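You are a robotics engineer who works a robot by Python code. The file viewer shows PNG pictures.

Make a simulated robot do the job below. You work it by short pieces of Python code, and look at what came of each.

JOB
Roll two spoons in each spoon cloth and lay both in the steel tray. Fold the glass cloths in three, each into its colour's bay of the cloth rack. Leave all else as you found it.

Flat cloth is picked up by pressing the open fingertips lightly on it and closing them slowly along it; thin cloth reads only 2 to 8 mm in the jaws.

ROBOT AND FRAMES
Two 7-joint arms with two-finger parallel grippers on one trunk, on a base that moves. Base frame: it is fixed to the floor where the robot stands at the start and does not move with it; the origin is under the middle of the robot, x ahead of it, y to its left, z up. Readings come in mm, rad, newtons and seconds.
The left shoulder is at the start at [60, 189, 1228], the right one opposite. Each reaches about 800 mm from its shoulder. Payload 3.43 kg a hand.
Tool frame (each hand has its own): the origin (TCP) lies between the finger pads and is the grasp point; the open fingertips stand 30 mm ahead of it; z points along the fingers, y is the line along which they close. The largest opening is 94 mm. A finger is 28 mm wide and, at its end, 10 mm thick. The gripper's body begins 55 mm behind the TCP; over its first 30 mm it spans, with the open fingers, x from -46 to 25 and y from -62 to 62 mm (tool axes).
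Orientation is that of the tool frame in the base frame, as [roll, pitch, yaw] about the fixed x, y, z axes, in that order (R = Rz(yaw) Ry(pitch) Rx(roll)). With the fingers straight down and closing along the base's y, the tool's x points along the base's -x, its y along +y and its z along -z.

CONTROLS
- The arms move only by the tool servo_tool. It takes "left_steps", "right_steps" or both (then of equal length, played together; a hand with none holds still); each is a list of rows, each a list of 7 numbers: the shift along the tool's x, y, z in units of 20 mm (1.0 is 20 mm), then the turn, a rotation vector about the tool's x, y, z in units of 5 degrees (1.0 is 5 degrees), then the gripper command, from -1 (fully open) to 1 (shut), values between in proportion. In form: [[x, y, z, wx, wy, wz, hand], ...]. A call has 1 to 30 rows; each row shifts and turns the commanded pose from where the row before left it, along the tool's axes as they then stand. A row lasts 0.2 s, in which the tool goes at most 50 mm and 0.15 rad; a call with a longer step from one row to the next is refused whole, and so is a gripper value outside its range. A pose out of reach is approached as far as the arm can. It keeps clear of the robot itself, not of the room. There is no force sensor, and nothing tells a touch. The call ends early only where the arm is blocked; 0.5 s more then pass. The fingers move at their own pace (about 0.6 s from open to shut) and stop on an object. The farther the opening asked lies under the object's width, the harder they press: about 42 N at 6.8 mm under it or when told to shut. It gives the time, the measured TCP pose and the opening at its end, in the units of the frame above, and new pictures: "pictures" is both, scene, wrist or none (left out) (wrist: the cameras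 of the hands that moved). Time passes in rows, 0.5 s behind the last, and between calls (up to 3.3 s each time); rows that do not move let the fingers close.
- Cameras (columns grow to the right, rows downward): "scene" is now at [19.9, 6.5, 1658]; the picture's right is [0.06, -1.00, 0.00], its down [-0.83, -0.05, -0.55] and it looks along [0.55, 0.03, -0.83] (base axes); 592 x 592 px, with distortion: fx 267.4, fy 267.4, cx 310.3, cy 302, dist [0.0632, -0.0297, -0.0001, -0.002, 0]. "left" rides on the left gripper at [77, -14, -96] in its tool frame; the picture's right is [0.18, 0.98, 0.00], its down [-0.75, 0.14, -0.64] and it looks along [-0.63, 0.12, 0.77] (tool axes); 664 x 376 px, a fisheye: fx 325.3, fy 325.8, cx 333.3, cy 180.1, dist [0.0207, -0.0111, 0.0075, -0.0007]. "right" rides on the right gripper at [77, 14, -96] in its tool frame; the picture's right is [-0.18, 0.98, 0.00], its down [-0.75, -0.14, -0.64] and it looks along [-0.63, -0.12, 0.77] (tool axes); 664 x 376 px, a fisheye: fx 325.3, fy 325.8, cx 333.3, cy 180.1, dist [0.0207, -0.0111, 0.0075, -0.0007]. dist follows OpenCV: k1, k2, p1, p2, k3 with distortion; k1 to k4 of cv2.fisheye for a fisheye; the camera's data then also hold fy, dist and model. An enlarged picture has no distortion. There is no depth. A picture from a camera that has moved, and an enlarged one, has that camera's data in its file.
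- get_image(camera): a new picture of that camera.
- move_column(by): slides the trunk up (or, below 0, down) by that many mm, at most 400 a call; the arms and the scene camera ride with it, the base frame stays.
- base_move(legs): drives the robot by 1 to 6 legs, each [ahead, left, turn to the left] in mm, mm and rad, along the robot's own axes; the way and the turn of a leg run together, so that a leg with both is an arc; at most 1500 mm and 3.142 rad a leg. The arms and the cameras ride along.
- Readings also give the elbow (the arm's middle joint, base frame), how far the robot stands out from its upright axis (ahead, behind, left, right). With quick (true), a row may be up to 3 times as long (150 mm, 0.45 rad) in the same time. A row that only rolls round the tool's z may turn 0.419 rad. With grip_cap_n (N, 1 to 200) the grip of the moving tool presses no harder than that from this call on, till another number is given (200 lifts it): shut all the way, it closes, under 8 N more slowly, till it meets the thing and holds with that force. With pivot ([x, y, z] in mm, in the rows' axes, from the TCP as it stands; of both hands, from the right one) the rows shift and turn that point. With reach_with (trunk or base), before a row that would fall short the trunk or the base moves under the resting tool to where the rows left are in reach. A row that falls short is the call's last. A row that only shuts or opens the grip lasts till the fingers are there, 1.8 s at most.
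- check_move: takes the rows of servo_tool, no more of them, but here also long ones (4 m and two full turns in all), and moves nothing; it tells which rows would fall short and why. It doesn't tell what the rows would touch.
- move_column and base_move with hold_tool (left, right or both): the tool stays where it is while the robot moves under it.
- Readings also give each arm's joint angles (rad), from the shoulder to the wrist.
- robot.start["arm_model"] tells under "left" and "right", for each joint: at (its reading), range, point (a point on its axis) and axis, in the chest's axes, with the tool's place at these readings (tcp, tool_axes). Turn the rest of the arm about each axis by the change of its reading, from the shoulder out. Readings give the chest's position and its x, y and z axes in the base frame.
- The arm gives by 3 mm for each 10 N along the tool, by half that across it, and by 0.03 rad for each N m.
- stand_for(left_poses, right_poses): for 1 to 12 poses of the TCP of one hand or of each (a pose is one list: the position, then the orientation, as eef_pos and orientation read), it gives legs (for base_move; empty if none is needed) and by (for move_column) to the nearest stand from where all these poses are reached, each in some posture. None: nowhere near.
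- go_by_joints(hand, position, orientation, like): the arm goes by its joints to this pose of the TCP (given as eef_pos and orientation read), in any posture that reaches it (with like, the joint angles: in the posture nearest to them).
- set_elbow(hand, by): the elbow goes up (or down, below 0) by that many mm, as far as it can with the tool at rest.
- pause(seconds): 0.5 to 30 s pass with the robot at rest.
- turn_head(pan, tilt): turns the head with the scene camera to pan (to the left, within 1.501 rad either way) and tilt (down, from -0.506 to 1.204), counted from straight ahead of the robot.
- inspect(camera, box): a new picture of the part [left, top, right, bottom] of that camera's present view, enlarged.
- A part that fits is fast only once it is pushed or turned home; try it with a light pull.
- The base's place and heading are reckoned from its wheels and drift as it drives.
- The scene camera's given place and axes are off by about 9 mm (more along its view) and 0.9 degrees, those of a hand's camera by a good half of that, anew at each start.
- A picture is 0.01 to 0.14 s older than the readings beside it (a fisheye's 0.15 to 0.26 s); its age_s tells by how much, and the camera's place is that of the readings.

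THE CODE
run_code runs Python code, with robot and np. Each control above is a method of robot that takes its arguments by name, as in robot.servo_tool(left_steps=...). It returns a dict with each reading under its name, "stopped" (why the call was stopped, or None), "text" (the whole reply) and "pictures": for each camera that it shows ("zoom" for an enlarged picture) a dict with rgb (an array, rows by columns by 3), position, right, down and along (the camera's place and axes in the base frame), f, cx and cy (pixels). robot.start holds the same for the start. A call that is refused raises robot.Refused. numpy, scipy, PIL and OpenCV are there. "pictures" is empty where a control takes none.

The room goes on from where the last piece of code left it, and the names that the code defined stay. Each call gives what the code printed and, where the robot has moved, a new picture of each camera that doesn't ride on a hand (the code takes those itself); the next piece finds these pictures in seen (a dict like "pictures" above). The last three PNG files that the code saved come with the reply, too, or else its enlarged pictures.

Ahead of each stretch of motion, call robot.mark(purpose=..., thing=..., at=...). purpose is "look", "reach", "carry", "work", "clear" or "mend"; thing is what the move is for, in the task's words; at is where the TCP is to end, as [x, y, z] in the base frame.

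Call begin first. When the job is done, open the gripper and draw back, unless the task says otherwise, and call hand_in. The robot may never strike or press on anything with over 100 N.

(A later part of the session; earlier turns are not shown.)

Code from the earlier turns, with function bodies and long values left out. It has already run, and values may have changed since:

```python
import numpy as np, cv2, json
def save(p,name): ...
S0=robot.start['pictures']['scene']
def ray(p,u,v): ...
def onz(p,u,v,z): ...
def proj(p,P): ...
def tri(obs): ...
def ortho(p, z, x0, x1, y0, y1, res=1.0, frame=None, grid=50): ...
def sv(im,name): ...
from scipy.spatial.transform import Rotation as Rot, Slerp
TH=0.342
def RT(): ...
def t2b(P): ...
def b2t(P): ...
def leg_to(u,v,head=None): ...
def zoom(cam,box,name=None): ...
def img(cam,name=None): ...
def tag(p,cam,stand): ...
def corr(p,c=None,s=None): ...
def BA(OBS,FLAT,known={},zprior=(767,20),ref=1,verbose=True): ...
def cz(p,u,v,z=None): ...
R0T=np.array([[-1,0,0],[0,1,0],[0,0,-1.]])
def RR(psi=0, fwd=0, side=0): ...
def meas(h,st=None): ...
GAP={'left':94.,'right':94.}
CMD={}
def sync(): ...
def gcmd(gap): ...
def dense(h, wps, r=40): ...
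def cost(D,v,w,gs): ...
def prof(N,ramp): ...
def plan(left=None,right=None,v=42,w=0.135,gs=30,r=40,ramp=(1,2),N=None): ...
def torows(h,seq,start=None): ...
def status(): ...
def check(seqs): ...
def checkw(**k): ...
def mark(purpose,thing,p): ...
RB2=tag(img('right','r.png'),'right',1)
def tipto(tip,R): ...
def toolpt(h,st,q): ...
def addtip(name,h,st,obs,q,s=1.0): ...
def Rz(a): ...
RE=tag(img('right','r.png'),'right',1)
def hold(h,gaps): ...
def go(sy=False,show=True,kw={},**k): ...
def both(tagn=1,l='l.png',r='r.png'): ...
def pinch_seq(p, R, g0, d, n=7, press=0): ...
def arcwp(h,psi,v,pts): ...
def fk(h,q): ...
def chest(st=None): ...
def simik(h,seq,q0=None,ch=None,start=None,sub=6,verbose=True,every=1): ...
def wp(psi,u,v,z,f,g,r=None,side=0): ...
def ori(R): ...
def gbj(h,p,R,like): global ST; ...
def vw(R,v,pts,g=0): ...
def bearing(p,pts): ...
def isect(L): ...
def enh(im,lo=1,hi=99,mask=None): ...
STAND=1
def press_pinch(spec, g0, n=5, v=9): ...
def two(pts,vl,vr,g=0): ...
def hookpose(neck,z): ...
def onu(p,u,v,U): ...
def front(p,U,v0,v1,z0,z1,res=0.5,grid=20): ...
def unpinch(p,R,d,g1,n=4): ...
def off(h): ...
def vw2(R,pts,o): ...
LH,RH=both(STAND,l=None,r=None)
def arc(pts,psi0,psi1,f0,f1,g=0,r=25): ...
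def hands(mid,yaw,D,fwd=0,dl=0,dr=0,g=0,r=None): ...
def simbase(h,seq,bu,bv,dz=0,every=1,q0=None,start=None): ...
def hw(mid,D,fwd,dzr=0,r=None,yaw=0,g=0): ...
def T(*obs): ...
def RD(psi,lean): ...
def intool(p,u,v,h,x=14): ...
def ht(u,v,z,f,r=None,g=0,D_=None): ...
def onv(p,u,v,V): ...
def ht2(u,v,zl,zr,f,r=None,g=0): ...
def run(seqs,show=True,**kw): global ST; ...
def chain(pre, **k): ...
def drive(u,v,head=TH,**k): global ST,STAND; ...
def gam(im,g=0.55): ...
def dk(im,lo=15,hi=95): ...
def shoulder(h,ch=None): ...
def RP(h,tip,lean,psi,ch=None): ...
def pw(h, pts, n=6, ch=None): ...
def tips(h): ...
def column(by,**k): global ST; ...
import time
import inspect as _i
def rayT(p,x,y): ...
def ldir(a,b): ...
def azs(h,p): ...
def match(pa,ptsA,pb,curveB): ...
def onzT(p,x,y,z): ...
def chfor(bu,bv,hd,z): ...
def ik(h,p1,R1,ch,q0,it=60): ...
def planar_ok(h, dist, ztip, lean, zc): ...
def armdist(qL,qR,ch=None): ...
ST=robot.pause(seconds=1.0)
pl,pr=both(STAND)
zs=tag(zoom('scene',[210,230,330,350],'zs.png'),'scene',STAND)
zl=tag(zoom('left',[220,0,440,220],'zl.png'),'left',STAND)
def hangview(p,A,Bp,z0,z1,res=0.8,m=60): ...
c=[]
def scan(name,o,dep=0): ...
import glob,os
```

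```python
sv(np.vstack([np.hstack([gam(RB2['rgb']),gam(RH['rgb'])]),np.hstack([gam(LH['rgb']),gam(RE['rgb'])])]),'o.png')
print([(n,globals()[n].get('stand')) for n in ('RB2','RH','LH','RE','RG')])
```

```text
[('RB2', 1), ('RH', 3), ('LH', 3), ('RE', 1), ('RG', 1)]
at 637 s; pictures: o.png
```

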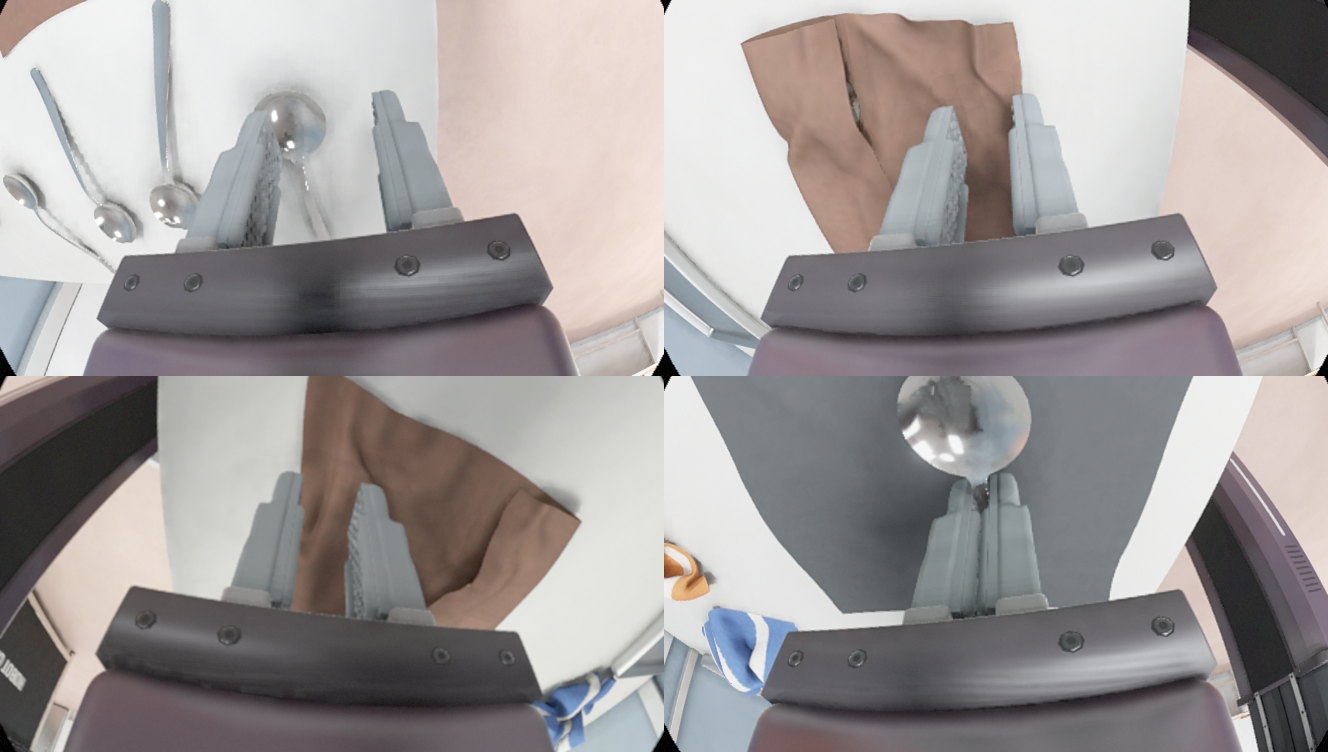

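```python
ims=[]
for p in (RE,RH,LH):
    print(np.round(b2t(p['position'])))
    ims.append(gam(front(p,-280,b2t(p['position'])[1]-300,b2t(p['position'])[1]+450,350,1150,res=1.6,grid=50)))
sv(np.hstack(ims),'o.png')
zs=tag(zoom('scene',[220,500,400,592],'zs.png'),'scene',STAND)
```

```text
[ 139. -933.  940.]
[  83. -574.  953.]
[  67. -269.  951.]
at 637 s; pictures: o.png, zs.png
```

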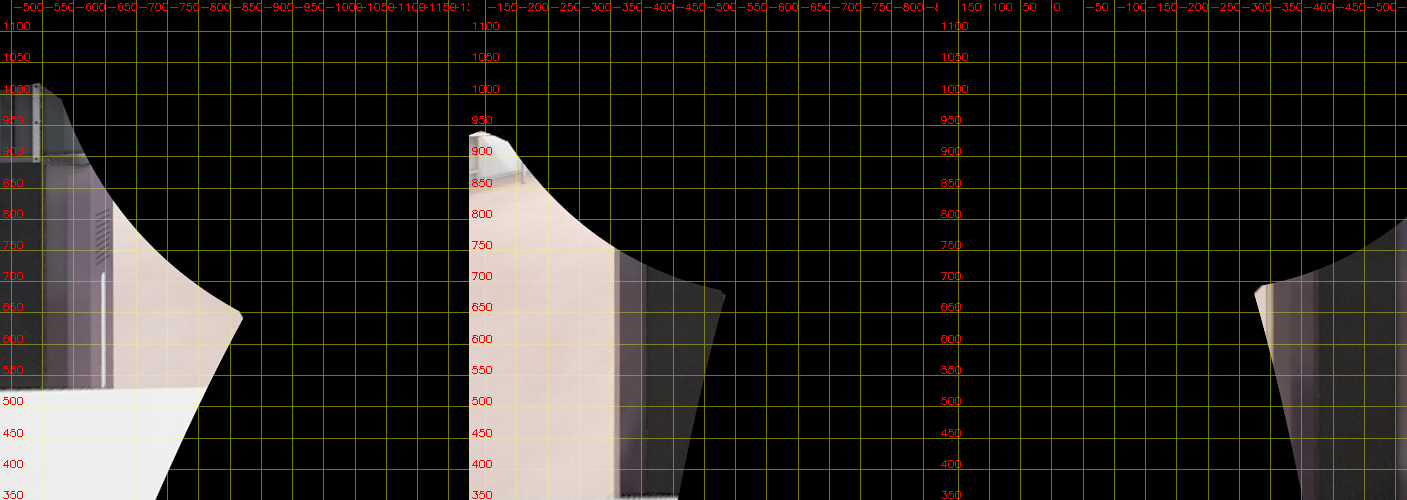

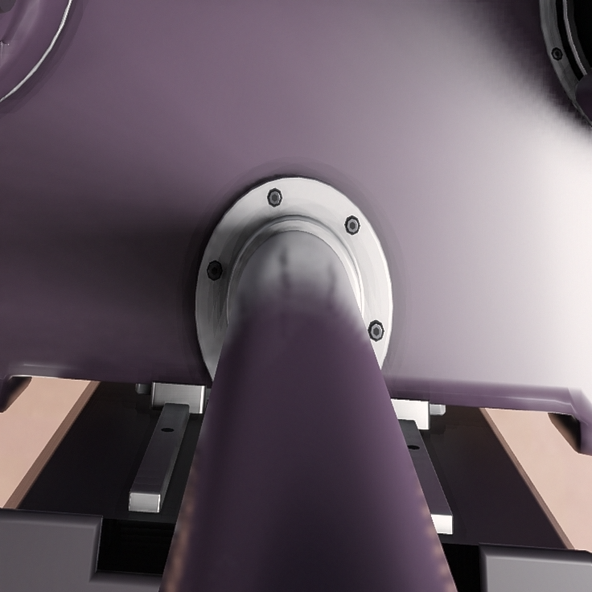

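```python
im=gam(S0['rgb']).copy()
big=cv2.resize(im,None,fx=2,fy=2,interpolation=cv2.INTER_CUBIC)
for P in ((25,-1540),(25,-65)):
    pts=proj(S0,t2b(np.array([[P[0],P[1],z] for z in (0,200,400,600,760)],float)))
    for x,y in pts: cv2.circle(big,(int(2*x),int(2*y)),2,(255,0,0),-1)
sv(big,'o.png')
print([ (x[1],x[4]) for x in c if x[1][0] in 'SZsz' and x[3][0]==592])
```

```text
[('S0', [-330.0, -209.0, 1658.0]), ('Z1', [-330.0, -209.0, 1658.0]), ('Z2', [-330.0, -209.0, 1658.0]), ('Z3', [-330.0, -209.0, 1658.0]), ('Z4', [-330.0, -209.0, 1658.0]), ('Z5', [-330.0, -209.0, 1658.0]), ("seen['scene']", [-114.0, -603.0, 1847.0]), ('SA', [-180.0, -474.0, 1658.0]), ('SB', [-184.0, -467.0, 1658.0]), ('SB2', [-184.0, -467.0, 1658.0]), ('zs', [-114.0, -603.0, 1847.0]), ('zs2', [-115.0, -605.0, 1843.0]), ('zz_', [-30.0, -308.0, 1662.0]), ('zc2', [23.0, -309.0, 1655.0]), ('zo', [-115.0, -605.0, 1657.0]), ('z1', [-115.0, -604.0, 1843.0]), ('z2', [-115.0, -604.0, 1843.0]), ('z3', [-115.0, -604.0, 1843.0])]
at 637 s; pictures: o.png
```

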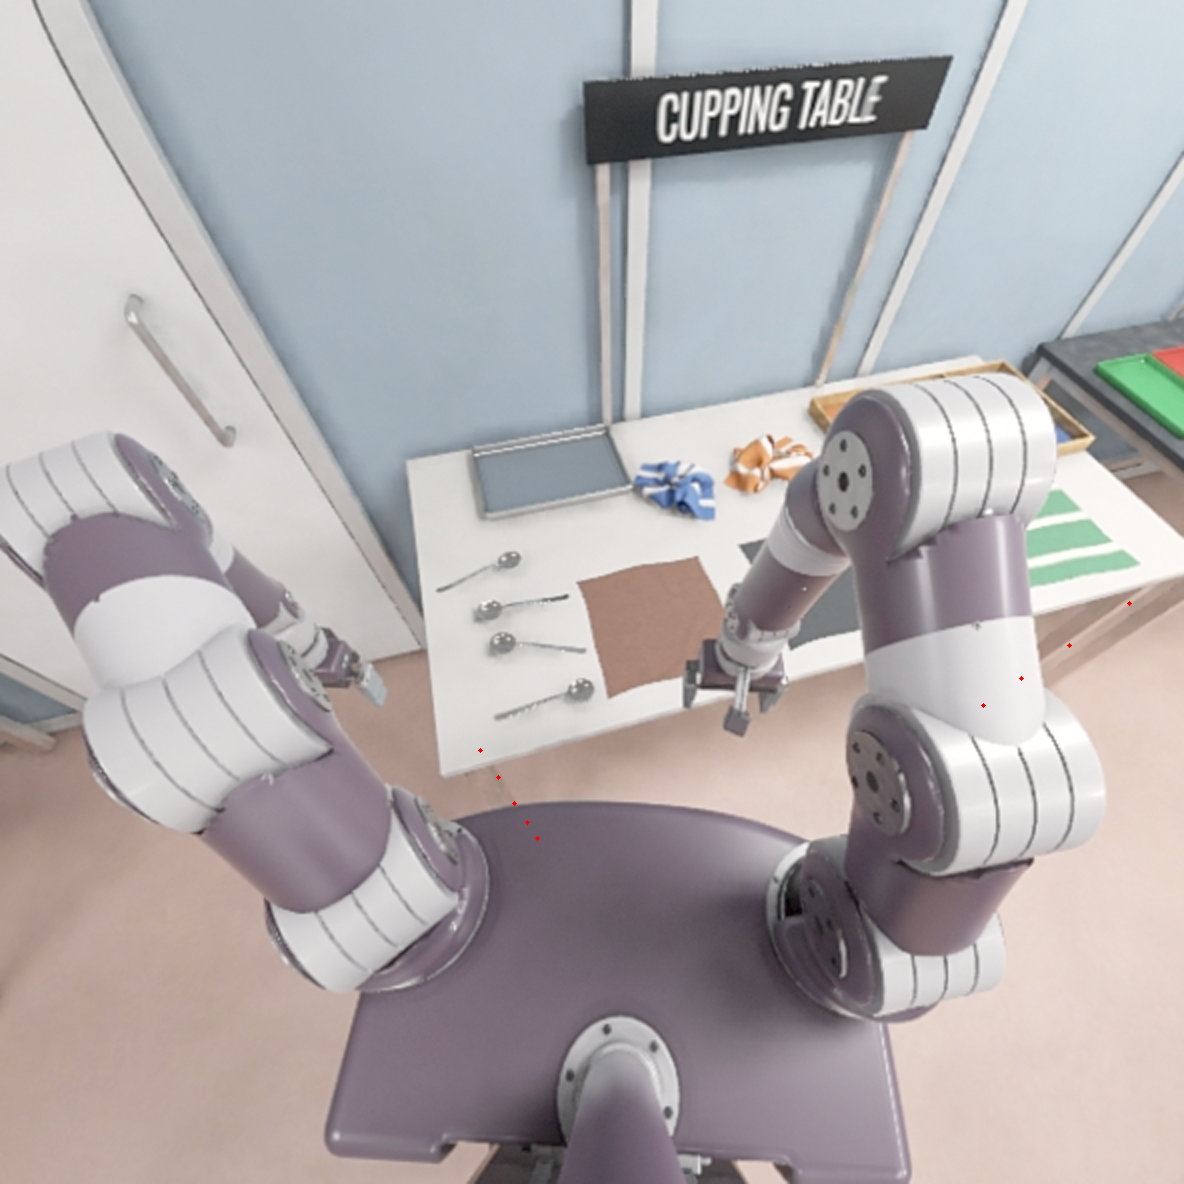

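```python
def legs_for(pts):
    x,y,h=ST['robot x, y, heading']; out=[]; trace=[]
    for u,v,hd in pts:
        head=TH+np.radians(hd); tgt=t2b([u,v,0])[:2]; d=tgt-np.array([x,y]); c_,s_=np.cos(h),np.sin(h)
        d=np.array([c_*d[0]+s_*d[1],-s_*d[0]+c_*d[1]]); th=head-h
        if abs(th)>1e-4:
            M=np.array([[np.sin(th),-(1-np.cos(th))],[1-np.cos(th),np.sin(th)]])/th; d=np.linalg.solve(M,d)
        out.append([float(d[0]),float(d[1]),float(th)])
        xx,yy,hh=x,y,h
        for i in range(20):
            hm=hh+th/40; xx+=(np.cos(hm)*d[0]-np.sin(hm)*d[1])/20; yy+=(np.sin(hm)*d[0]+np.cos(hm)*d[1])/20; hh+=th/20
            trace.append((*b2t([xx,yy,0])[:2],hh-TH))
        x,y,h=tgt[0],tgt[1],head
    return out,np.array(trace)
def sweep(trace,P):
    b=b2t(np.r_[ST['robot x, y, heading'][:2],0]); h0=ST['robot x, y, heading'][2]-TH; d=np.array(P)[:2]-b[:2]
    return np.array([[u+np.cos(h-h0)*d[0]-np.sin(h-h0)*d[1],v+np.sin(h-h0)*d[0]+np.cos(h-h0)*d[1]] for u,v,h in trace])
legs,tr_=legs_for([(-120,-1085,-46),(-30,-1183,-46)])
print(np.round(legs,3))
camL=b2t(corr(pl)['position']); print(np.round(sweep(tr_,camL)[::4]).tolist(),np.round(sweep(tr_,camL)[-1]))
print(np.round(sweep(tr_,tips('left'))[-1]),np.round(sweep(tr_,tips('right'))[-1]))
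print('column corner max u',max(u-145*np.cos(h)+130*abs(np.sin(h)) for u,v,h in tr_))
mark('carry','blue glass cloth',[*sweep(tr_,CMD['left'][0])[-1],1309])
t0=ST['time_s']
ST=robot.base_move(legs=legs); STAND+=1
print(ST['stopped'],ST['time_s']-t0)
ST=robot.pause(seconds=1.0); sync(); status(); print('heading',np.degrees(ST['robot x, y, heading'][2]-TH))
pl,pr=both(STAND)
```

```text
[[ 202.8 -438.7   -0.8]
 [ 133.    -3.3    0. ]]
[[499.0, -313.0], [573.0, -509.0], [614.0, -715.0], [622.0, -924.0], [596.0, -1132.0], [559.0, -1289.0], [577.0, -1309.0], [595.0, -1328.0], [613.0, -1348.0], [631.0, -1367.0]] [  645. -1382.]
[  599. -1413.] [  373. -1416.]
column corner max u -37.21128967252962
None 4.399999999999977
left at [  582.8 -1407.7  1308.3] err [0. 0. 0.] rot err [0. 0. 0.] gap 2.3 q [0.18, 0.48, 0.56, 1.02, 0.0, 0.78, -2.5]
right at [  357.2 -1410.5  1308.6] err [0. 0. 0.] rot err [0. 0. 0.] gap 2.3 q [-0.68, 0.46, 0.38, 1.34, 0.0, 0.78, -0.14]
t 642.9 stopped None base [  -40.5 -1177. ] chest z 1415.6 out [630.0, 250.0, 371.0, 280.0]
heading -46.12310250803127
at 643 s; pictures: scene, l.png, r.png
```

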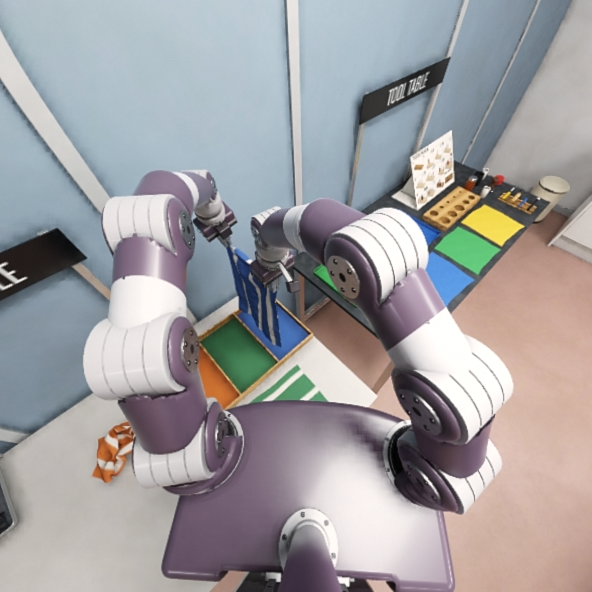

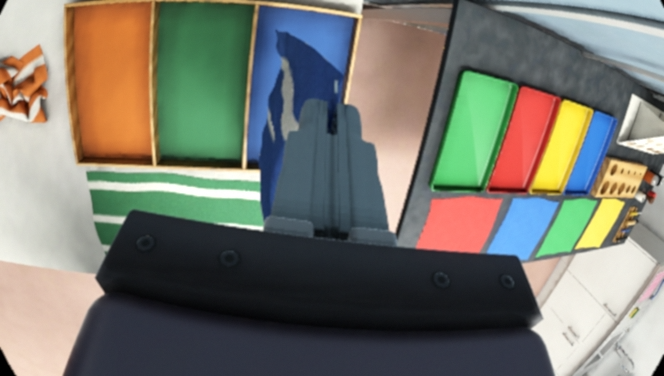

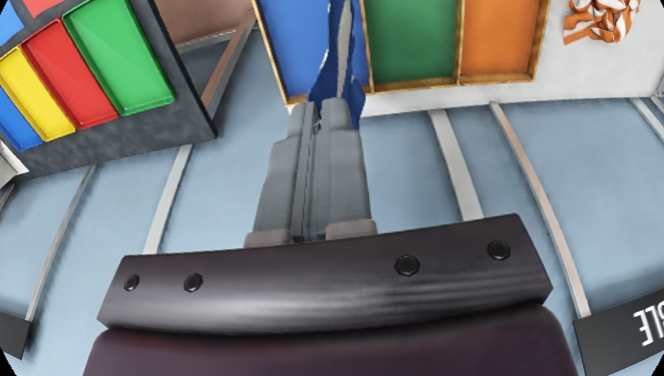

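```python
zs=tag(zoom('scene',[170,240,350,420],'zs.png'),'scene',STAND)
ims=[ortho(corr(p),835,280,720,-1620,-1150,res=0.9,frame=t2b) for p in (zs,pl,pr)]
sv(np.hstack([gam(i,0.7) for i in ims]),'o.png')
print(tips('left'),tips('right'))
```

```text
[  589.6 -1412.6  1279.5] [  362.4 -1411.   1279.1]
at 646 s; pictures: zs.png, o.png
```

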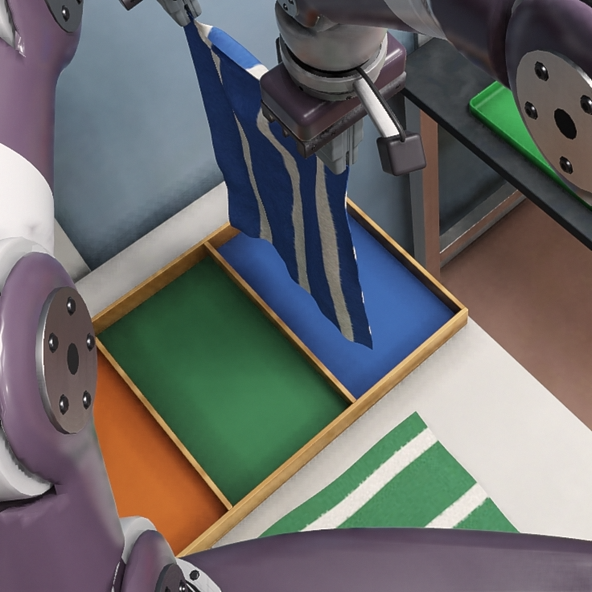

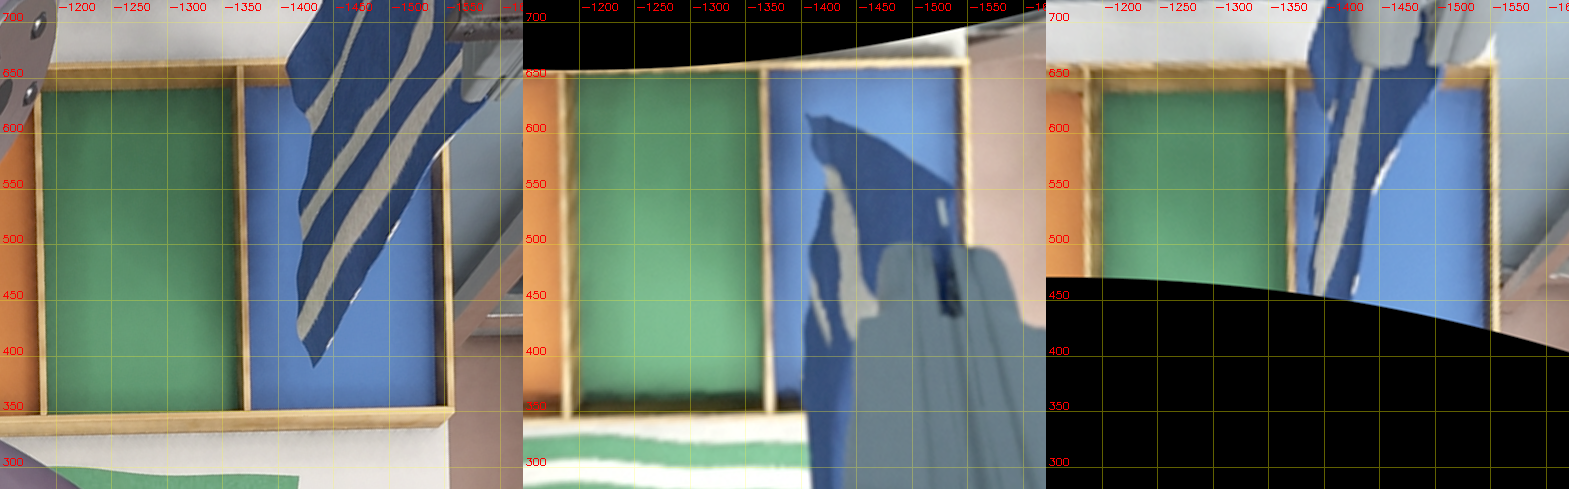

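```python
def laysim(paths,Lgs,free=385.,h=8.,T_=7.0,mu=0.45,mu2=0.7,th=4.0,wall=88.,snap=8):
    # paths: (B,K,2) waypoints (x,z of fingertips) at equal arc speed; units mm
    B_=len(paths); n=int(round(free/h))+2; h=free/(n-2); g=9810.; dt=1.5e-4
    Lg=np.array(Lgs,float)[:,None,None]; kb=g*Lg**3/h**4; ks=g*420/0.006/h**2
    steps=int(T_/dt); ts=np.linspace(0,1,400); PP=[]
    for p in paths:
        p=np.array(p,float); s=np.r_[0,np.cumsum(np.linalg.norm(np.diff(p,axis=0),axis=1))]; s/=s[-1]*1.1
        PP.append(np.c_[np.interp(ts,s,p[:,0]),np.interp(ts,s,p[:,1])])
    PP=np.array(PP); X=PP[:,0][:,None,:]+np.c_[np.zeros(n),-(np.arange(n)-1)*h][None]; X=X.copy(); X[:,-3:,0]-=np.array([.05,.2,.5]); V=np.zeros_like(X)
    I,J=np.triu_indices(n,3); out=[]; act=None
    for k in range(steps):
        f=k/steps*399; i0=int(f); H=PP[:,i0]*(1-f+i0)+PP[:,min(399,i0+1)]*(f-i0)
        X[:,1]=H; X[:,0]=H+[0,h]; V[:,:2]=0
        d=X[:,1:]-X[:,:-1]; l=np.sqrt((d*d).sum(2,keepdims=True)); t=d/l
        dv=((V[:,1:]-V[:,:-1])*t).sum(2,keepdims=True)
        Fs=(ks*(l-h)+600*dv)*t; A=np.zeros_like(X); A[:,:-1]+=Fs; A[:,1:]-=Fs
        cc=kb*(X[:,2:]-2*X[:,1:-1]+X[:,:-2]); A[:,2:]-=cc; A[:,1:-1]+=2*cc; A[:,:-2]-=cc
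        A[:,:,1]-=g; A-=6*V
        if k%30==0:
            mid=(X[:,1:]+X[:,:-1])/2; dd=np.linalg.norm(X[:,:,None]-mid[:,None],axis=3); ii=np.arange(n)[:,None]-np.arange(n-1)[None]
            dd[:,(ii>=-1)&(ii<=2)]=1e9; jj=dd.argmin(2); bb,nn=np.nonzero(dd.min(2)<th+h*0.7); jj=jj[bb,nn]
        if len(bb):
            a0=X[bb,jj]; e=X[bb,jj+1]-a0; s_=np.clip(((X[bb,nn]-a0)*e).sum(1)/(e*e).sum(1),0,1)[:,None]
            r=X[bb,nn]-a0-s_*e; dist=np.sqrt((r*r).sum(1))[:,None]+1e-9; nr=r/dist; pen=np.clip(th-dist,0,None)
            vr=V[bb,nn]-V[bb,jj]*(1-s_)-V[bb,jj+1]*s_; vn=(vr*nr).sum(1,keepdims=True); N=np.clip(2e5*pen-200*vn*(pen>0),0,None)
            vt=vr-vn*nr; sp=np.sqrt((vt*vt).sum(1,keepdims=True))+1e-9
            F=N*nr-vt/sp*np.minimum(mu2*N,sp*1500)
            np.add.at(A,(bb,nn),F); np.add.at(A,(bb,jj),-F*(1-s_)); np.add.at(A,(bb,jj+1),-F*s_)
        V+=A*dt
        hit=(X[:,:,1]+V[:,:,1]*dt<th/2); dvn=np.where(hit,(th/2-X[:,:,1])/dt-V[:,:,1],0); V[:,:,1]+=dvn
        V[:,:,0]-=np.sign(V[:,:,0])*np.minimum(abs(V[:,:,0]),mu*dvn)
        w_=(X[:,:,1]<33)&(abs(X[:,:,0])>wall-2)&(V[:,:,0]*X[:,:,0]>0); V[:,:,0][w_]=0
        X+=V*dt
        if (k+1)%(steps//snap)==0: out.append(X.copy())
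    return np.array(out)
def drawsim(out,paths,name='o.png',sc=1.5):
    ims=[]
    for b in range(out.shape[1]):
        im=np.full((int(410*sc),int(240*sc),3),255,np.uint8); f=lambda P:np.c_[(P[:,0]+120)*sc,(400-P[:,1])*sc].astype(np.int32)
        for x in (-88,-70,0,70,88): cv2.polylines(im,[f(np.array([[x,0],[x,33 if abs(x)==88 else 400.]]))],False,(200,200,200) if abs(x)!=88 else (150,100,0),1)
        cv2.polylines(im,[f(np.array(paths[b],float))],False,(255,0,0),1)
        for k in range(len(out)): cv2.polylines(im,[f(out[k,b])],False,(0,0,0) if k==len(out)-1 else (120,160,255),2 if k==len(out)-1 else 1,cv2.LINE_AA)
        ims.append(im)
    sv(np.hstack(ims),name)
def summ(X):
    x=X[::-1,0]; hh=np.linalg.norm(X[2]-X[3]); n=len(x); i1=np.argmax(x[:int(n*0.6)]); i2=i1+np.argmin(x[i1:])
    return 'end %.0f  fold1 %.0f (s %.0f)  fold2 %.0f (s %.0f)  tips %.0f  maxz %.0f'%(x[0],x[i1],i1*hh,x[i2],i2*hh,x[-1],X[8:,1].max())
P0=[(-70,392),(-70,385),(70,250),(-70,115),(25,25),(45,14)]
t0=time.time(); out=laysim([P0]*4,[10,14,18,24],T_=6); print(time.time()-t0)
drawsim(out,[P0]*4)
for b in range(4): print(summ(out[-1,b]))
```

```text
13.169968366622925
end -68  fold1 84 (s 152)  fold2 -50 (s 289)  tips 45  maxz 10
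end -53  fold1 67 (s 185)  fold2 -42 (s 297)  tips 45  maxz 13
end -48  fold1 61 (s 176)  fold2 -46 (s 289)  tips 45  maxz 21
end -35  fold1 67 (s 176)  fold2 -38 (s 289)  tips 45  maxz 29
at 646 s; pictures: o.png
```

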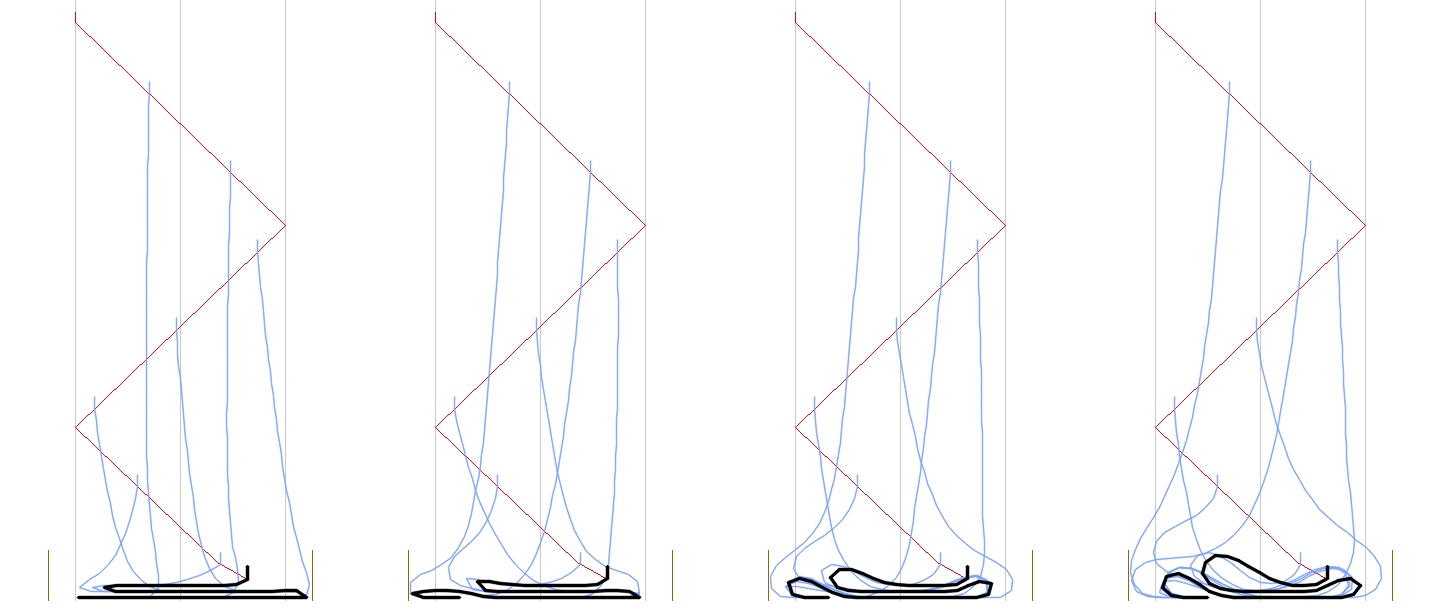

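```python
def timed(P,N=400):
    P=np.array(P,float); t=np.cumsum(P[:,2]); ts=np.linspace(0,t[-1],N); return np.c_[np.interp(ts,t,P[:,0]),np.interp(ts,t,P[:,1])],t
code=_i.getsource(laysim)
code=code.replace("""p=np.array(p,float); s=np.r_[0,np.cumsum(np.linalg.norm(np.diff(p,axis=0),axis=1))]; s/=s[-1]*1.1""","""p=np.array(p,float); s=np.cumsum(p[:,2])/T_""").replace("A-=6*V","A-=2.5*V").replace("np.array([.05,.2,.5])","np.array([.05,.2,.5])*-3").replace("def laysim(","def laysim2(")
exec(code)
PA=[(-80,392,0),(-80,383,0.5),(-40,376,1.2),(-15,355,0.6),(70,255,1.3),(70,245,0.3),(-85,115,2.0),(-85,105,0.3),(25,25,1.3),(45,14,0.5)]
PB=[(-80,392,0),(-80,380,0.5),(-25,370,1.4),(0,345,0.6),(80,265,1.1),(80,255,0.3),(-85,125,2.0),(-85,115,0.3),(25,25,1.3),(45,14,0.5)]
paths=[PA]*3+[PB]*3
out=laysim2(paths,[12,16,22]*2,T_=8.5,snap=14)
drawsim(out,[np.array(p)[:,:2] for p in paths],sc=1.1)
for b in range(6): print(summ(out[-1,b]))
```

```text
end -78  fold1 82 (s 160)  fold2 -45 (s 289)  tips 45  maxz 13
end -78  fold1 74 (s 152)  fold2 -53 (s 281)  tips 45  maxz 17
end -79  fold1 69 (s 152)  fold2 -51 (s 281)  tips 45  maxz 25
end -72  fold1 80 (s 152)  fold2 -50 (s 289)  tips 45  maxz 14
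end -76  fold1 77 (s 152)  fold2 -50 (s 281)  tips 45  maxz 19
end -73  fold1 69 (s 144)  fold2 -54 (s 273)  tips 45  maxz 24
at 646 s; pictures: o.png
```

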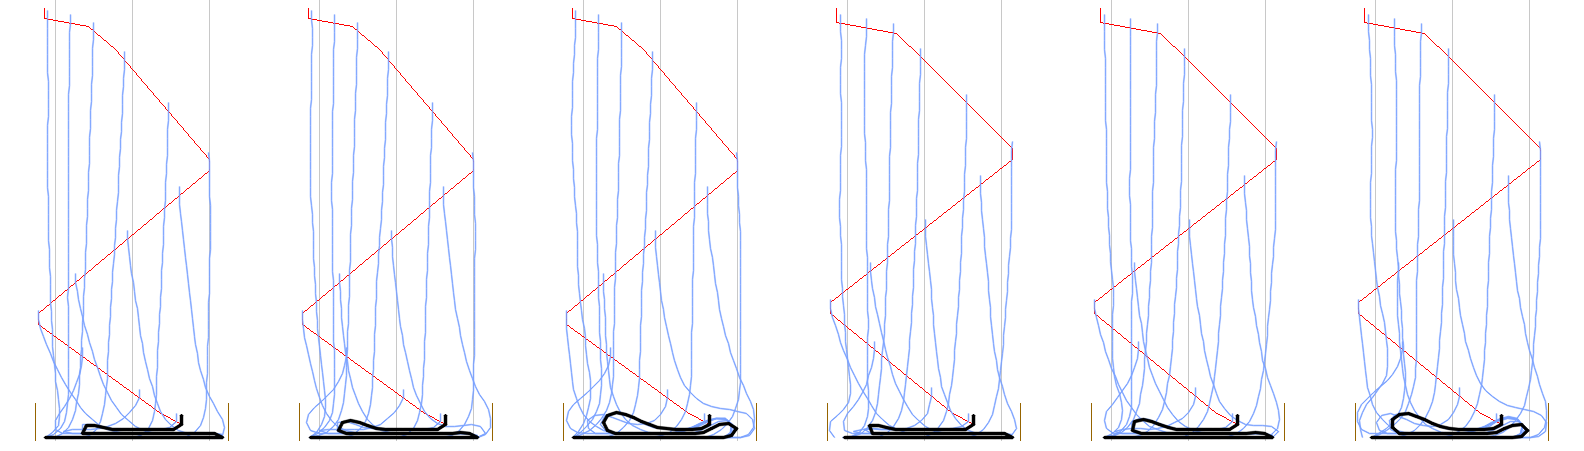

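```python
PA=[(-72,392,0),(-72,380,0.5),(-20,371,1.4),(0,350,0.6),(70,272,1.1),(68,262,0.3),(-85,130,2.0),(-85,118,0.3),(20,25,1.3),(40,14,0.5)]
PB=[(-72,392,0),(-72,380,0.5),(-20,371,1.4),(0,350,0.6),(62,280,1.1),(60,270,0.3),(-80,140,2.0),(-80,125,0.3),(20,25,1.3),(40,14,0.5)]
paths=[PA]*3+[PB]*3
out=laysim2(paths,[12,16,22]*2,T_=8.5,snap=14)
drawsim(out,[np.array(p)[:,:2] for p in paths],sc=1.1)
for b in range(6): print(summ(out[-1,b]))
```

```text
end -54  fold1 82 (s 136)  fold2 -62 (s 281)  tips 40  maxz 10
end -52  fold1 84 (s 136)  fold2 -59 (s 281)  tips 40  maxz 16
end -71  fold1 64 (s 136)  fold2 -60 (s 273)  tips 40  maxz 24
end -54  fold1 82 (s 136)  fold2 -62 (s 281)  tips 40  maxz 10
end -52  fold1 84 (s 136)  fold2 -59 (s 281)  tips 40  maxz 16
end -72  fold1 63 (s 136)  fold2 -65 (s 273)  tips 40  maxz 24
at 646 s; pictures: o.png
```

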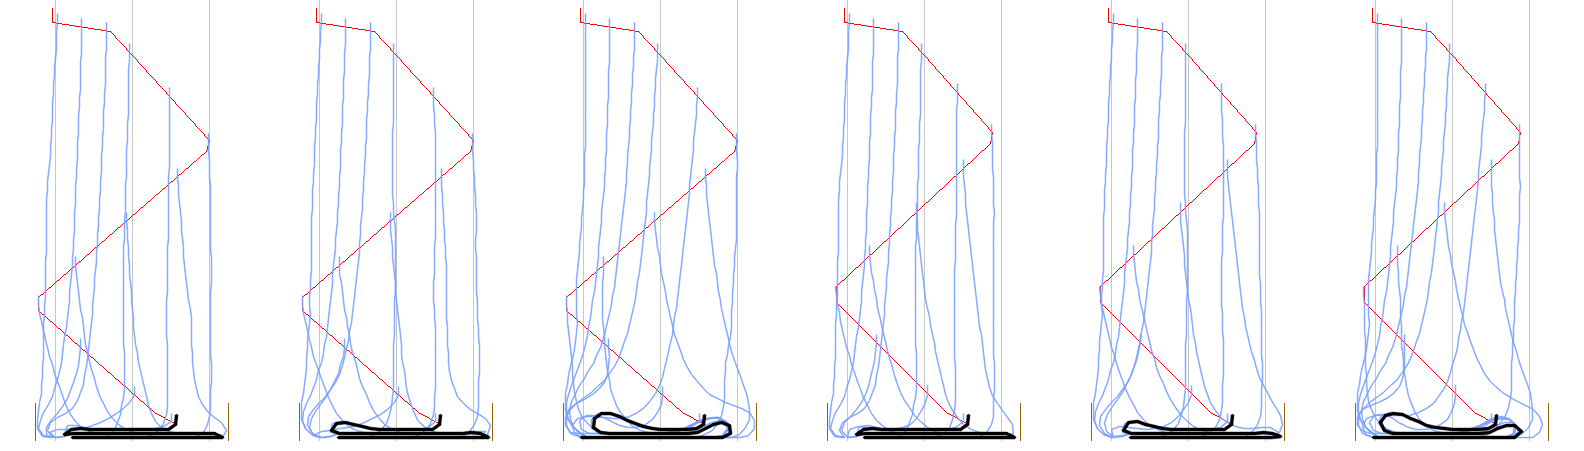

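```python
BAY=dict(vc=-1461,uL=612,uR=378,zf=807,dv=2,lL=27,lR=12)
def laypts(h,pts,gap=0):
    u=BAY['uL'] if h=='left' else BAY['uR']; dv=BAY['dv']*(1 if h=='left' else -1)
    return [(u,BAY['vc']+dv+p[0],BAY['zf']+p[1],(p[2] if len(p)>2 else BAY['lL']) if h=='left' else (p[3] if len(p)>3 else BAY['lR']),180 if h=='left' else 0,gap) for p in pts]
def curpt(h):
    p,R=CMD[h]; t=tips(h); lean=np.degrees(np.arccos(-R[2,2])); a=azs(h,t)
    Rl=Rot.from_euler('y',lean,degrees=True).as_matrix()@Rot.from_euler('z',-a,degrees=True).as_matrix()@R@R0T.T
    psi=a+np.degrees(np.arctan2(Rl[1,0],Rl[0,0]))
    return (*t,lean,psi,GAP[h])
cl=list(curpt('left')); cl[4]%=360; cr=curpt('right'); print(np.round(cl,1),np.round(cr,1)); cl[5]=0; cr=(*cr[:5],0); GAP['left']=GAP['right']=0
L=pw('left',[cl]+laypts('left',[(-72,470)]),n=6); Rr=pw('right',[cr]+laypts('right',[(-72,470)]),n=6)
s=plan(left=L,right=Rr,v=13,w=0.06,ramp=(3,4))
qL=simik('left',s['left'],every=30); qR=simik('right',s['right'],every=30); print(armdist(qL,qR).min())
# preview of the whole lay with the trunk 72 lower
cp,cR=chest(); ch=(cp-[0,0,72],cR)
pts=[(-72,398),(-72,380),(-20,371),(0,350),(62,280),(-80,135),(20,25),(40,14)]
qs={}
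for h,q in (('left',qL),('right',qR)):
    W=pw(h,laypts(h,pts),n=3,ch=ch); qs[h]=simik(h,W,q0=q[-1],ch=ch,start=(s[h][-1][0]-[0,0,72],s[h][-1][1]),every=3)
print(armdist(qs['left'],qs['right']))
```

```text
[  589.6 -1412.6  1279.5    16.4   180.6     0. ] [  362.4 -1411.   1279.1    10.      1.2     0. ]
l 0 [583.0, -1411.0, 1308.0] [0.17, 0.5, 0.55, 1.01, 0.0, 0.78, -2.5] 
l 12 [602.0, -1522.0, 1304.0] [0.05, 0.79, 0.42, 0.74, -0.0, 0.73, -2.39] 
r 0 [358.0, -1414.0, 1309.0] [-0.67, 0.47, 0.38, 1.34, 0.0, 0.78, -0.15] 
r 12 [372.0, -1533.0, 1306.0] [-0.46, 0.61, 0.31, 1.17, -0.0, 0.83, -0.35] 
168.0
l 0 [602.0, -1522.0, 1226.0] [0.05, 0.79, 0.43, 0.74, -0.0, 0.72, -2.39] 
l 3 [602.0, -1505.0, 1211.0] [0.07, 0.74, 0.49, 0.8, -0.0, 0.64, -2.41] 
l 6 [601.0, -1464.0, 1198.0] [0.12, 0.61, 0.6, 0.93, -0.0, 0.53, -2.46] 
l 9 [601.0, -1430.0, 1160.0] [0.16, 0.58, 0.69, 1.0, -0.0, 0.4, -2.5] 
l 12 [601.0, -1436.0, 1065.0] [0.16, 0.81, 0.71, 0.89, -0.0, 0.26, -2.49] 
l 15 [602.0, -1497.0, 932.0] [0.08, 1.5, 0.38, 0.44, -0.0, 0.35, -2.41] 
l 18 [601.0, -1424.0, 855.0] [0.17, 1.62, 0.45, 0.42, -0.0, 0.19, -2.51] 
l 20 [601.0, -1411.0, 848.0] [0.19, 1.61, 0.47, 0.43, -0.0, 0.16, -2.53] 
r 0 [372.0, -1533.0, 1228.0] [-0.46, 0.62, 0.32, 1.17, -0.0, 0.82, -0.35] 
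r 3 [372.0, -1516.0, 1213.0] [-0.49, 0.61, 0.35, 1.2, -0.0, 0.77, -0.32] 
r 6 [372.0, -1475.0, 1200.0] [-0.56, 0.58, 0.39, 1.26, -0.0, 0.71, -0.24] 
r 9 [372.0, -1441.0, 1163.0] [-0.63, 0.61, 0.43, 1.28, -0.0, 0.61, -0.18] 
r 12 [372.0, -1447.0, 1068.0] [-0.61, 0.81, 0.49, 1.2, -0.0, 0.44, -0.19] 
r 15 [372.0, -1508.0, 935.0] [-0.5, 1.25, 0.43, 0.88, -0.0, 0.37, -0.3] 
r 18 [372.0, -1435.0, 858.0] [-0.64, 1.5, 0.38, 0.73, -0.0, 0.32, -0.17] 
r 20 [372.0, -1422.0, 850.0] [-0.66, 1.52, 0.38, 0.72, -0.0, 0.32, -0.14] 
[184. 184. 184. 182. 180. 178. 178. 178. 177. 176. 176. 176. 183. 188. 190. 189. 187. 185. 185. 184. 184.]
at 646 s; pictures: none, as the robot has not moved
```

```python
mark('carry','blue glass cloth',s['left'][-1][0]-[0,0,70])
ok=run(s)
if ok:
    column(-70)
    ST=robot.pause(seconds=1.0)
    print(tips('left'),tips('right'))
    pl,pr=both(STAND)
    zs=tag(zoom('scene',[220,250,340,370],'zs.png'),'scene',STAND)
```

```text
left at [  599.5 -1522.1  1303.4] err [-2.5 -0.5 -0.3] rot err [-0.   0.2  0.1] gap 2.3 q [0.05, 0.76, 0.43, 0.77, 0.0, 0.71, -2.39]
right at [  372.2 -1534.4  1306.7] err [ 0.  -1.5  0.4] rot err [ 0.1 -0.   0.2] gap 2.3 q [-0.46, 0.6, 0.32, 1.18, 0.0, 0.83, -0.35]
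t 648.5 stopped None base [  -40.5 -1177. ] chest z 1417.6 out [718.0, 250.0, 309.0, 276.0]
left at [  599.4 -1521.7  1236.1] err [0. 0. 0.] rot err [0. 0. 0.] gap 2.3 q [0.05, 0.76, 0.44, 0.76, 0.0, 0.72, -2.39]
right at [  373.9 -1533.   1237.9] err [0. 0. 0.] rot err [0. 0. 0.] gap 2.3 q [-0.46, 0.6, 0.31, 1.18, 0.0, 0.83, -0.35]
t 649.9 stopped None base [  -40.5 -1177. ] chest z 1346.1 out [718.0, 250.0, 309.0, 276.0]
[  609.2 -1531.2  1209.4] [  379.8 -1535.   1208.6]
at 651 s; pictures: scene, l.png, r.png, zs.png
```

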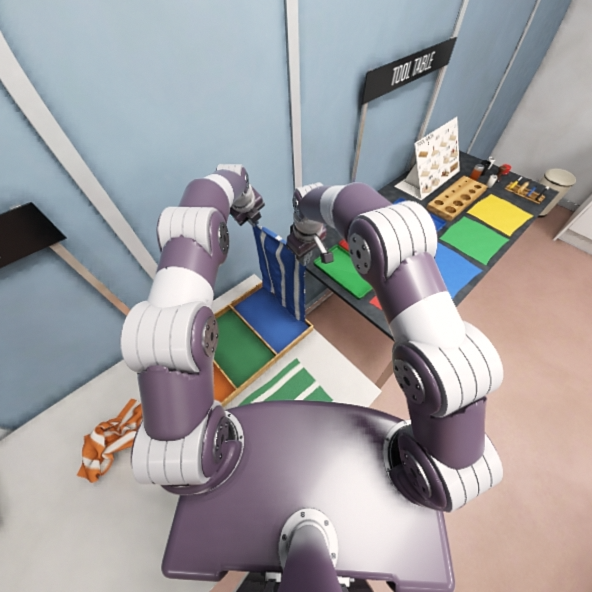

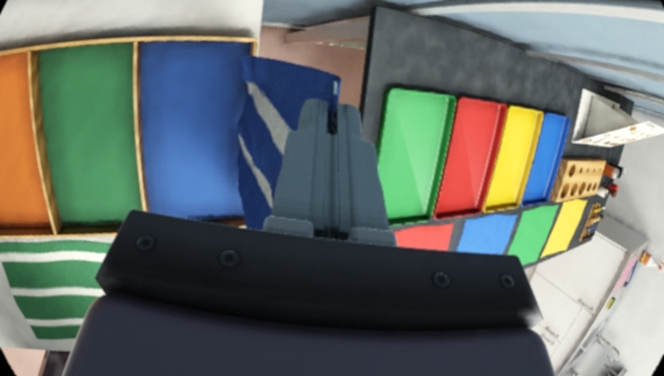

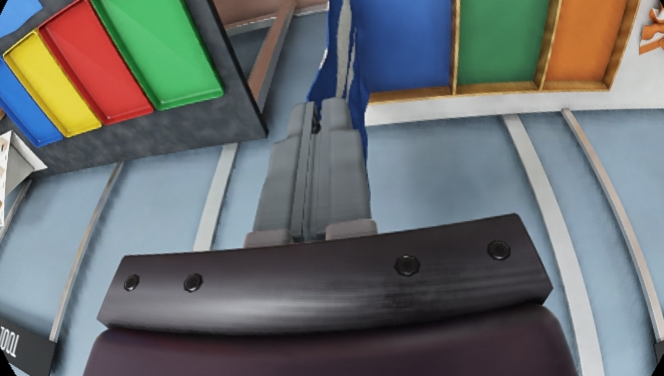

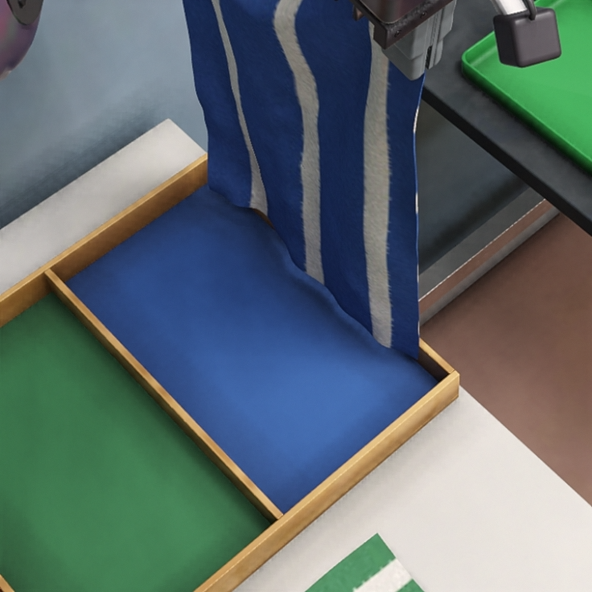

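```python
zs=tag(zoom('scene',[252,272,318,338]),'scene',STAND); sv(gam(zs['rgb'],0.7),'zs.png')
zl=tag(zoom('left',[130,25,350,245]),'left',STAND); sv(gam(zl['rgb'],0.6),'zl.png')
```

```text
at 651 s; pictures: zs.png, zl.png
```

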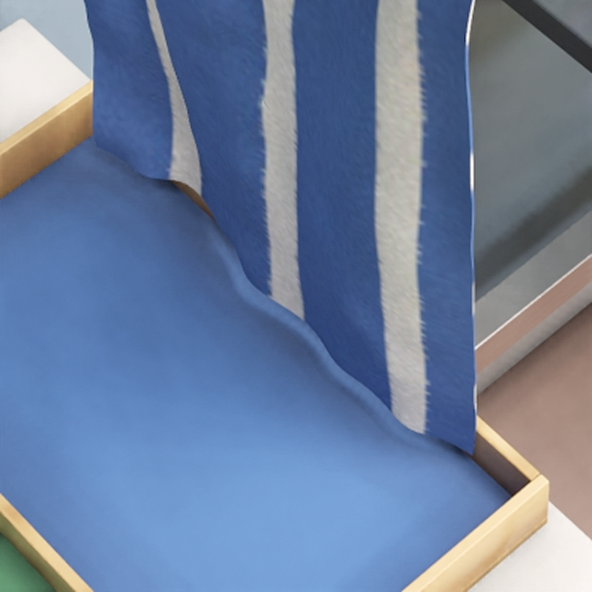

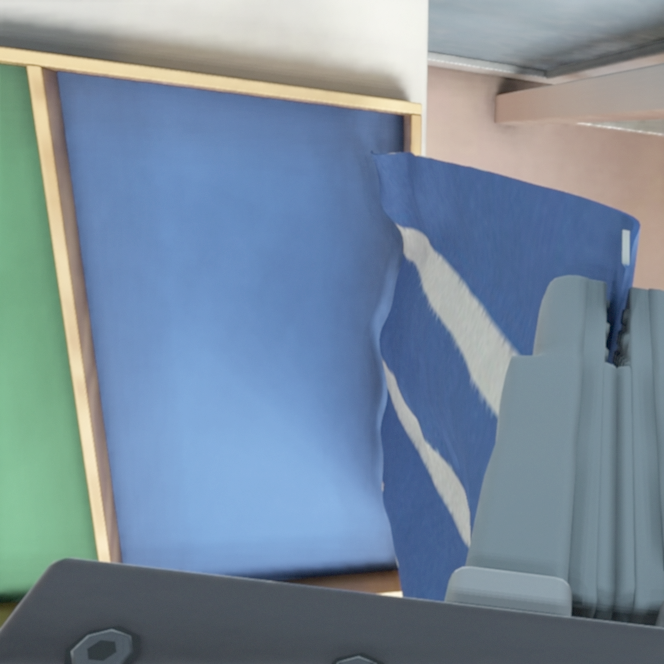

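```python
print('D',T((zs,94,144),(zl,372,153)))
print('s1',T((zs,170,179),(zl,395,223)),T((zs,201,196),(zl,402,252)))
print('s2',T((zs,271,298),(zl,384,362)),T((zs,304,322),(zl,386,388)))
print('s3',T((zs,392,413),(zl,382,485)))
print('near right inner floor corner',cz(zs,512,497,807),'top',cz(zs,535,480,835), 'C',[np.round(cz(zs,473,453,z)) for z in (815,825)])
print('left cam walls',cz(zl,410,116,835),cz(zl,43,70,835),cz(zl,58,72,807),cz(zl,402,115,807))
print('top',cz(zs,540,477,835), cz(zs,548,520,800))
```

```text
D (array([  636.6, -1522. ,   837.5]), [1.7, 1.7])
s1 (array([  598.6, -1537.3,   832.1]), [0.4, 0.4]) (array([  581.6, -1542.4,   830.2]), [0.1, 0.1])
s2 (array([  512.8, -1531.7,   829.3]), [1.3, 1.3]) (array([  494.1, -1534.8,   825.4]), [0.1, 0.1])
s3 (array([  426.9, -1532.5,   828. ]), [0.6, 0.6])
near right inner floor corner [  365.3 -1551.1   807. ] top [  353.9 -1554.4   835. ] C [array([  391., -1550.,   815.]), array([  387., -1547.,   825.])]
left cam walls [  658.3 -1544.4   835. ] [  654.9 -1369.    835. ] [  655.7 -1369.5   807. ] [  659.1 -1543.4   807. ]
top [  353.5 -1557.1   835. ] [  347.8 -1557.9   800. ]
at 651 s; pictures: none, as the robot has not moved
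```

```python
def layrows(P,dzL=0):
    # P: [(x,z,dt[,leanL,leanR])], first = start; returns timed rows
    P=[list(p)+[BAY['lL'],BAY['lR']][len(p)-3:] for p in P]; P=np.array(P,float); t=np.cumsum(P[:,2]); n=int(np.ceil(t[-1]/0.2-1e-6)); ts=np.arange(1,n+1)*t[-1]/n
    Q=np.stack([np.interp(ts,t,P[:,k]) for k in (0,1,3,4)],1); out={}
    for h in ('left','right'):
        rows=[]
        for u,v,z,lean,psi,g in laypts(h,Q):
            z+=dzL if h=='left' else 0; R=RP(h,(u,v,z),lean,psi); rows.append((tipto((u,v,z),R),R,0))
        out[h]=rows
    return out
s=layrows([(-72,402,0),(-69,374,0.8),(-20,363,1.4),(0,343,0.6),(14,329,0.4),(18,325,0.2)],dzL=-3)
mark('work','blue glass cloth',s['left'][-1][0])
run(s)
zs=tag(zoom('scene',[225,262,315,352]),'scene',STAND); sv(gam(zs['rgb'],0.7),'zs.png')
zl=tag(zoom('left',[150,0,400,250]),'left',STAND); sv(gam(zl['rgb'],0.6),'zl.png')
pr=tag(img('right'),'right',STAND); sv(gam(pr['rgb'],0.6),'r.png')
```

```text
left at [  601.1 -1431.4  1154.3] err [-0.   1.5 -1.4] rot err [0.  0.  0.1] gap 2.3 q [0.16, 0.59, 0.69, 1.0, -0.01, 0.38, -2.49]
right at [  372.6 -1444.9  1161.1] err [ 0.7 -1.1 -0.2] rot err [-0.2  0.1 -0.1] gap 2.3 q [-0.62, 0.61, 0.44, 1.28, -0.01, 0.6, -0.18]
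t 654.6 stopped None base [  -40.5 -1177. ] chest z 1345.9 out [655.0, 250.0, 365.0, 279.0]
at 655 s; pictures: scene, zs.png, zl.png, r.png
```

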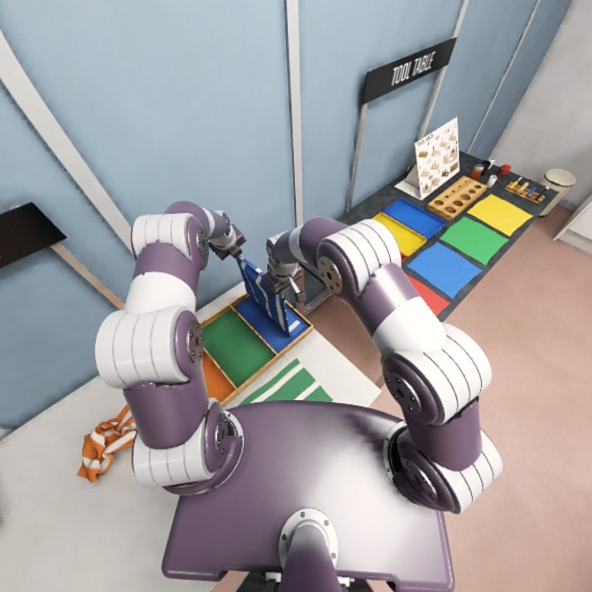

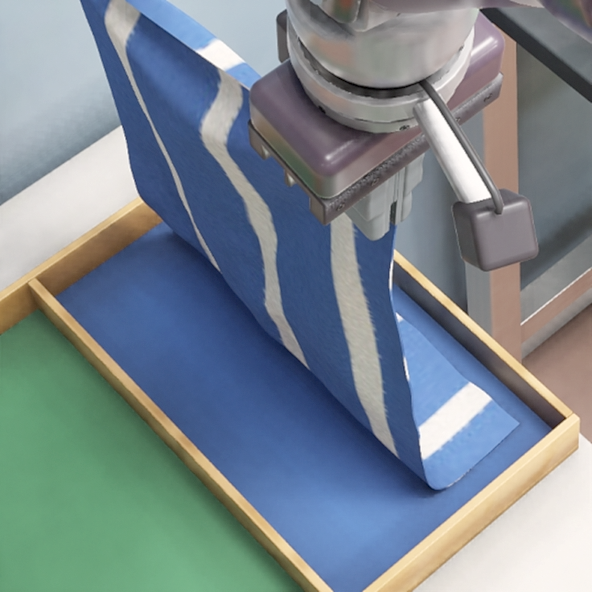

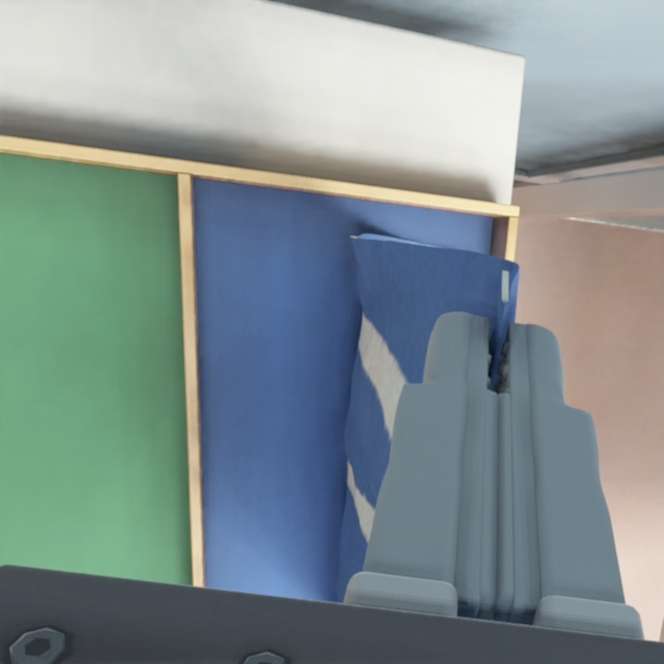

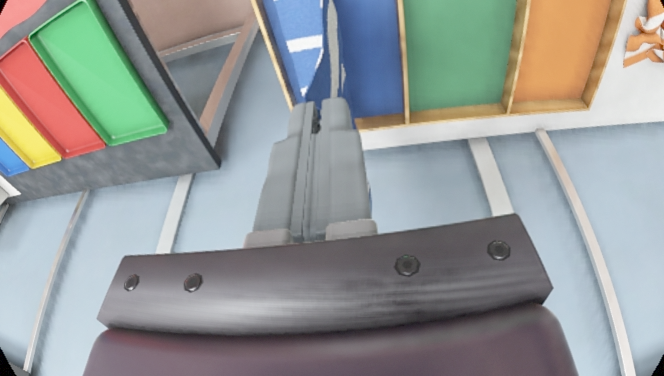

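```python
C=cz(zs,519,425,809); print('C',C, 'stripe',cz(zs,491,398,809),cz(zs,470,381,809),cz(zs,398,314,809))
for x,y in ((480,458),(447,487),(437,489),(428,480),(420,455),(410,400),(400,340),(391,290)):
    o,d=rayT(zs,x,y); X=o+d*(C[0]-2-o[0])/d[0]; print(np.round(X[1]-BAY['vc']),np.round(X[2]-807))
zr=tag(zoom('right',[240,0,380,140]),'right',STAND)
sv(np.hstack([gam(ortho(corr(p),809,330,690,-1580,-1340,res=0.6,frame=t2b),0.7) for p in (zs,zl,pr)]),'o.png')
```

```text
C [  381.4 -1537.1   809. ] stripe [  407.9 -1536.9   809. ] [  426.3 -1535.2   809. ] [  496.2 -1533.5   809. ]
-42.0 5.0
-14.0 1.0
-7.0 9.0
-1.0 30.0
3.0 67.0
6.0 136.0
8.0 203.0
10.0 253.0
at 656 s; pictures: o.png
```

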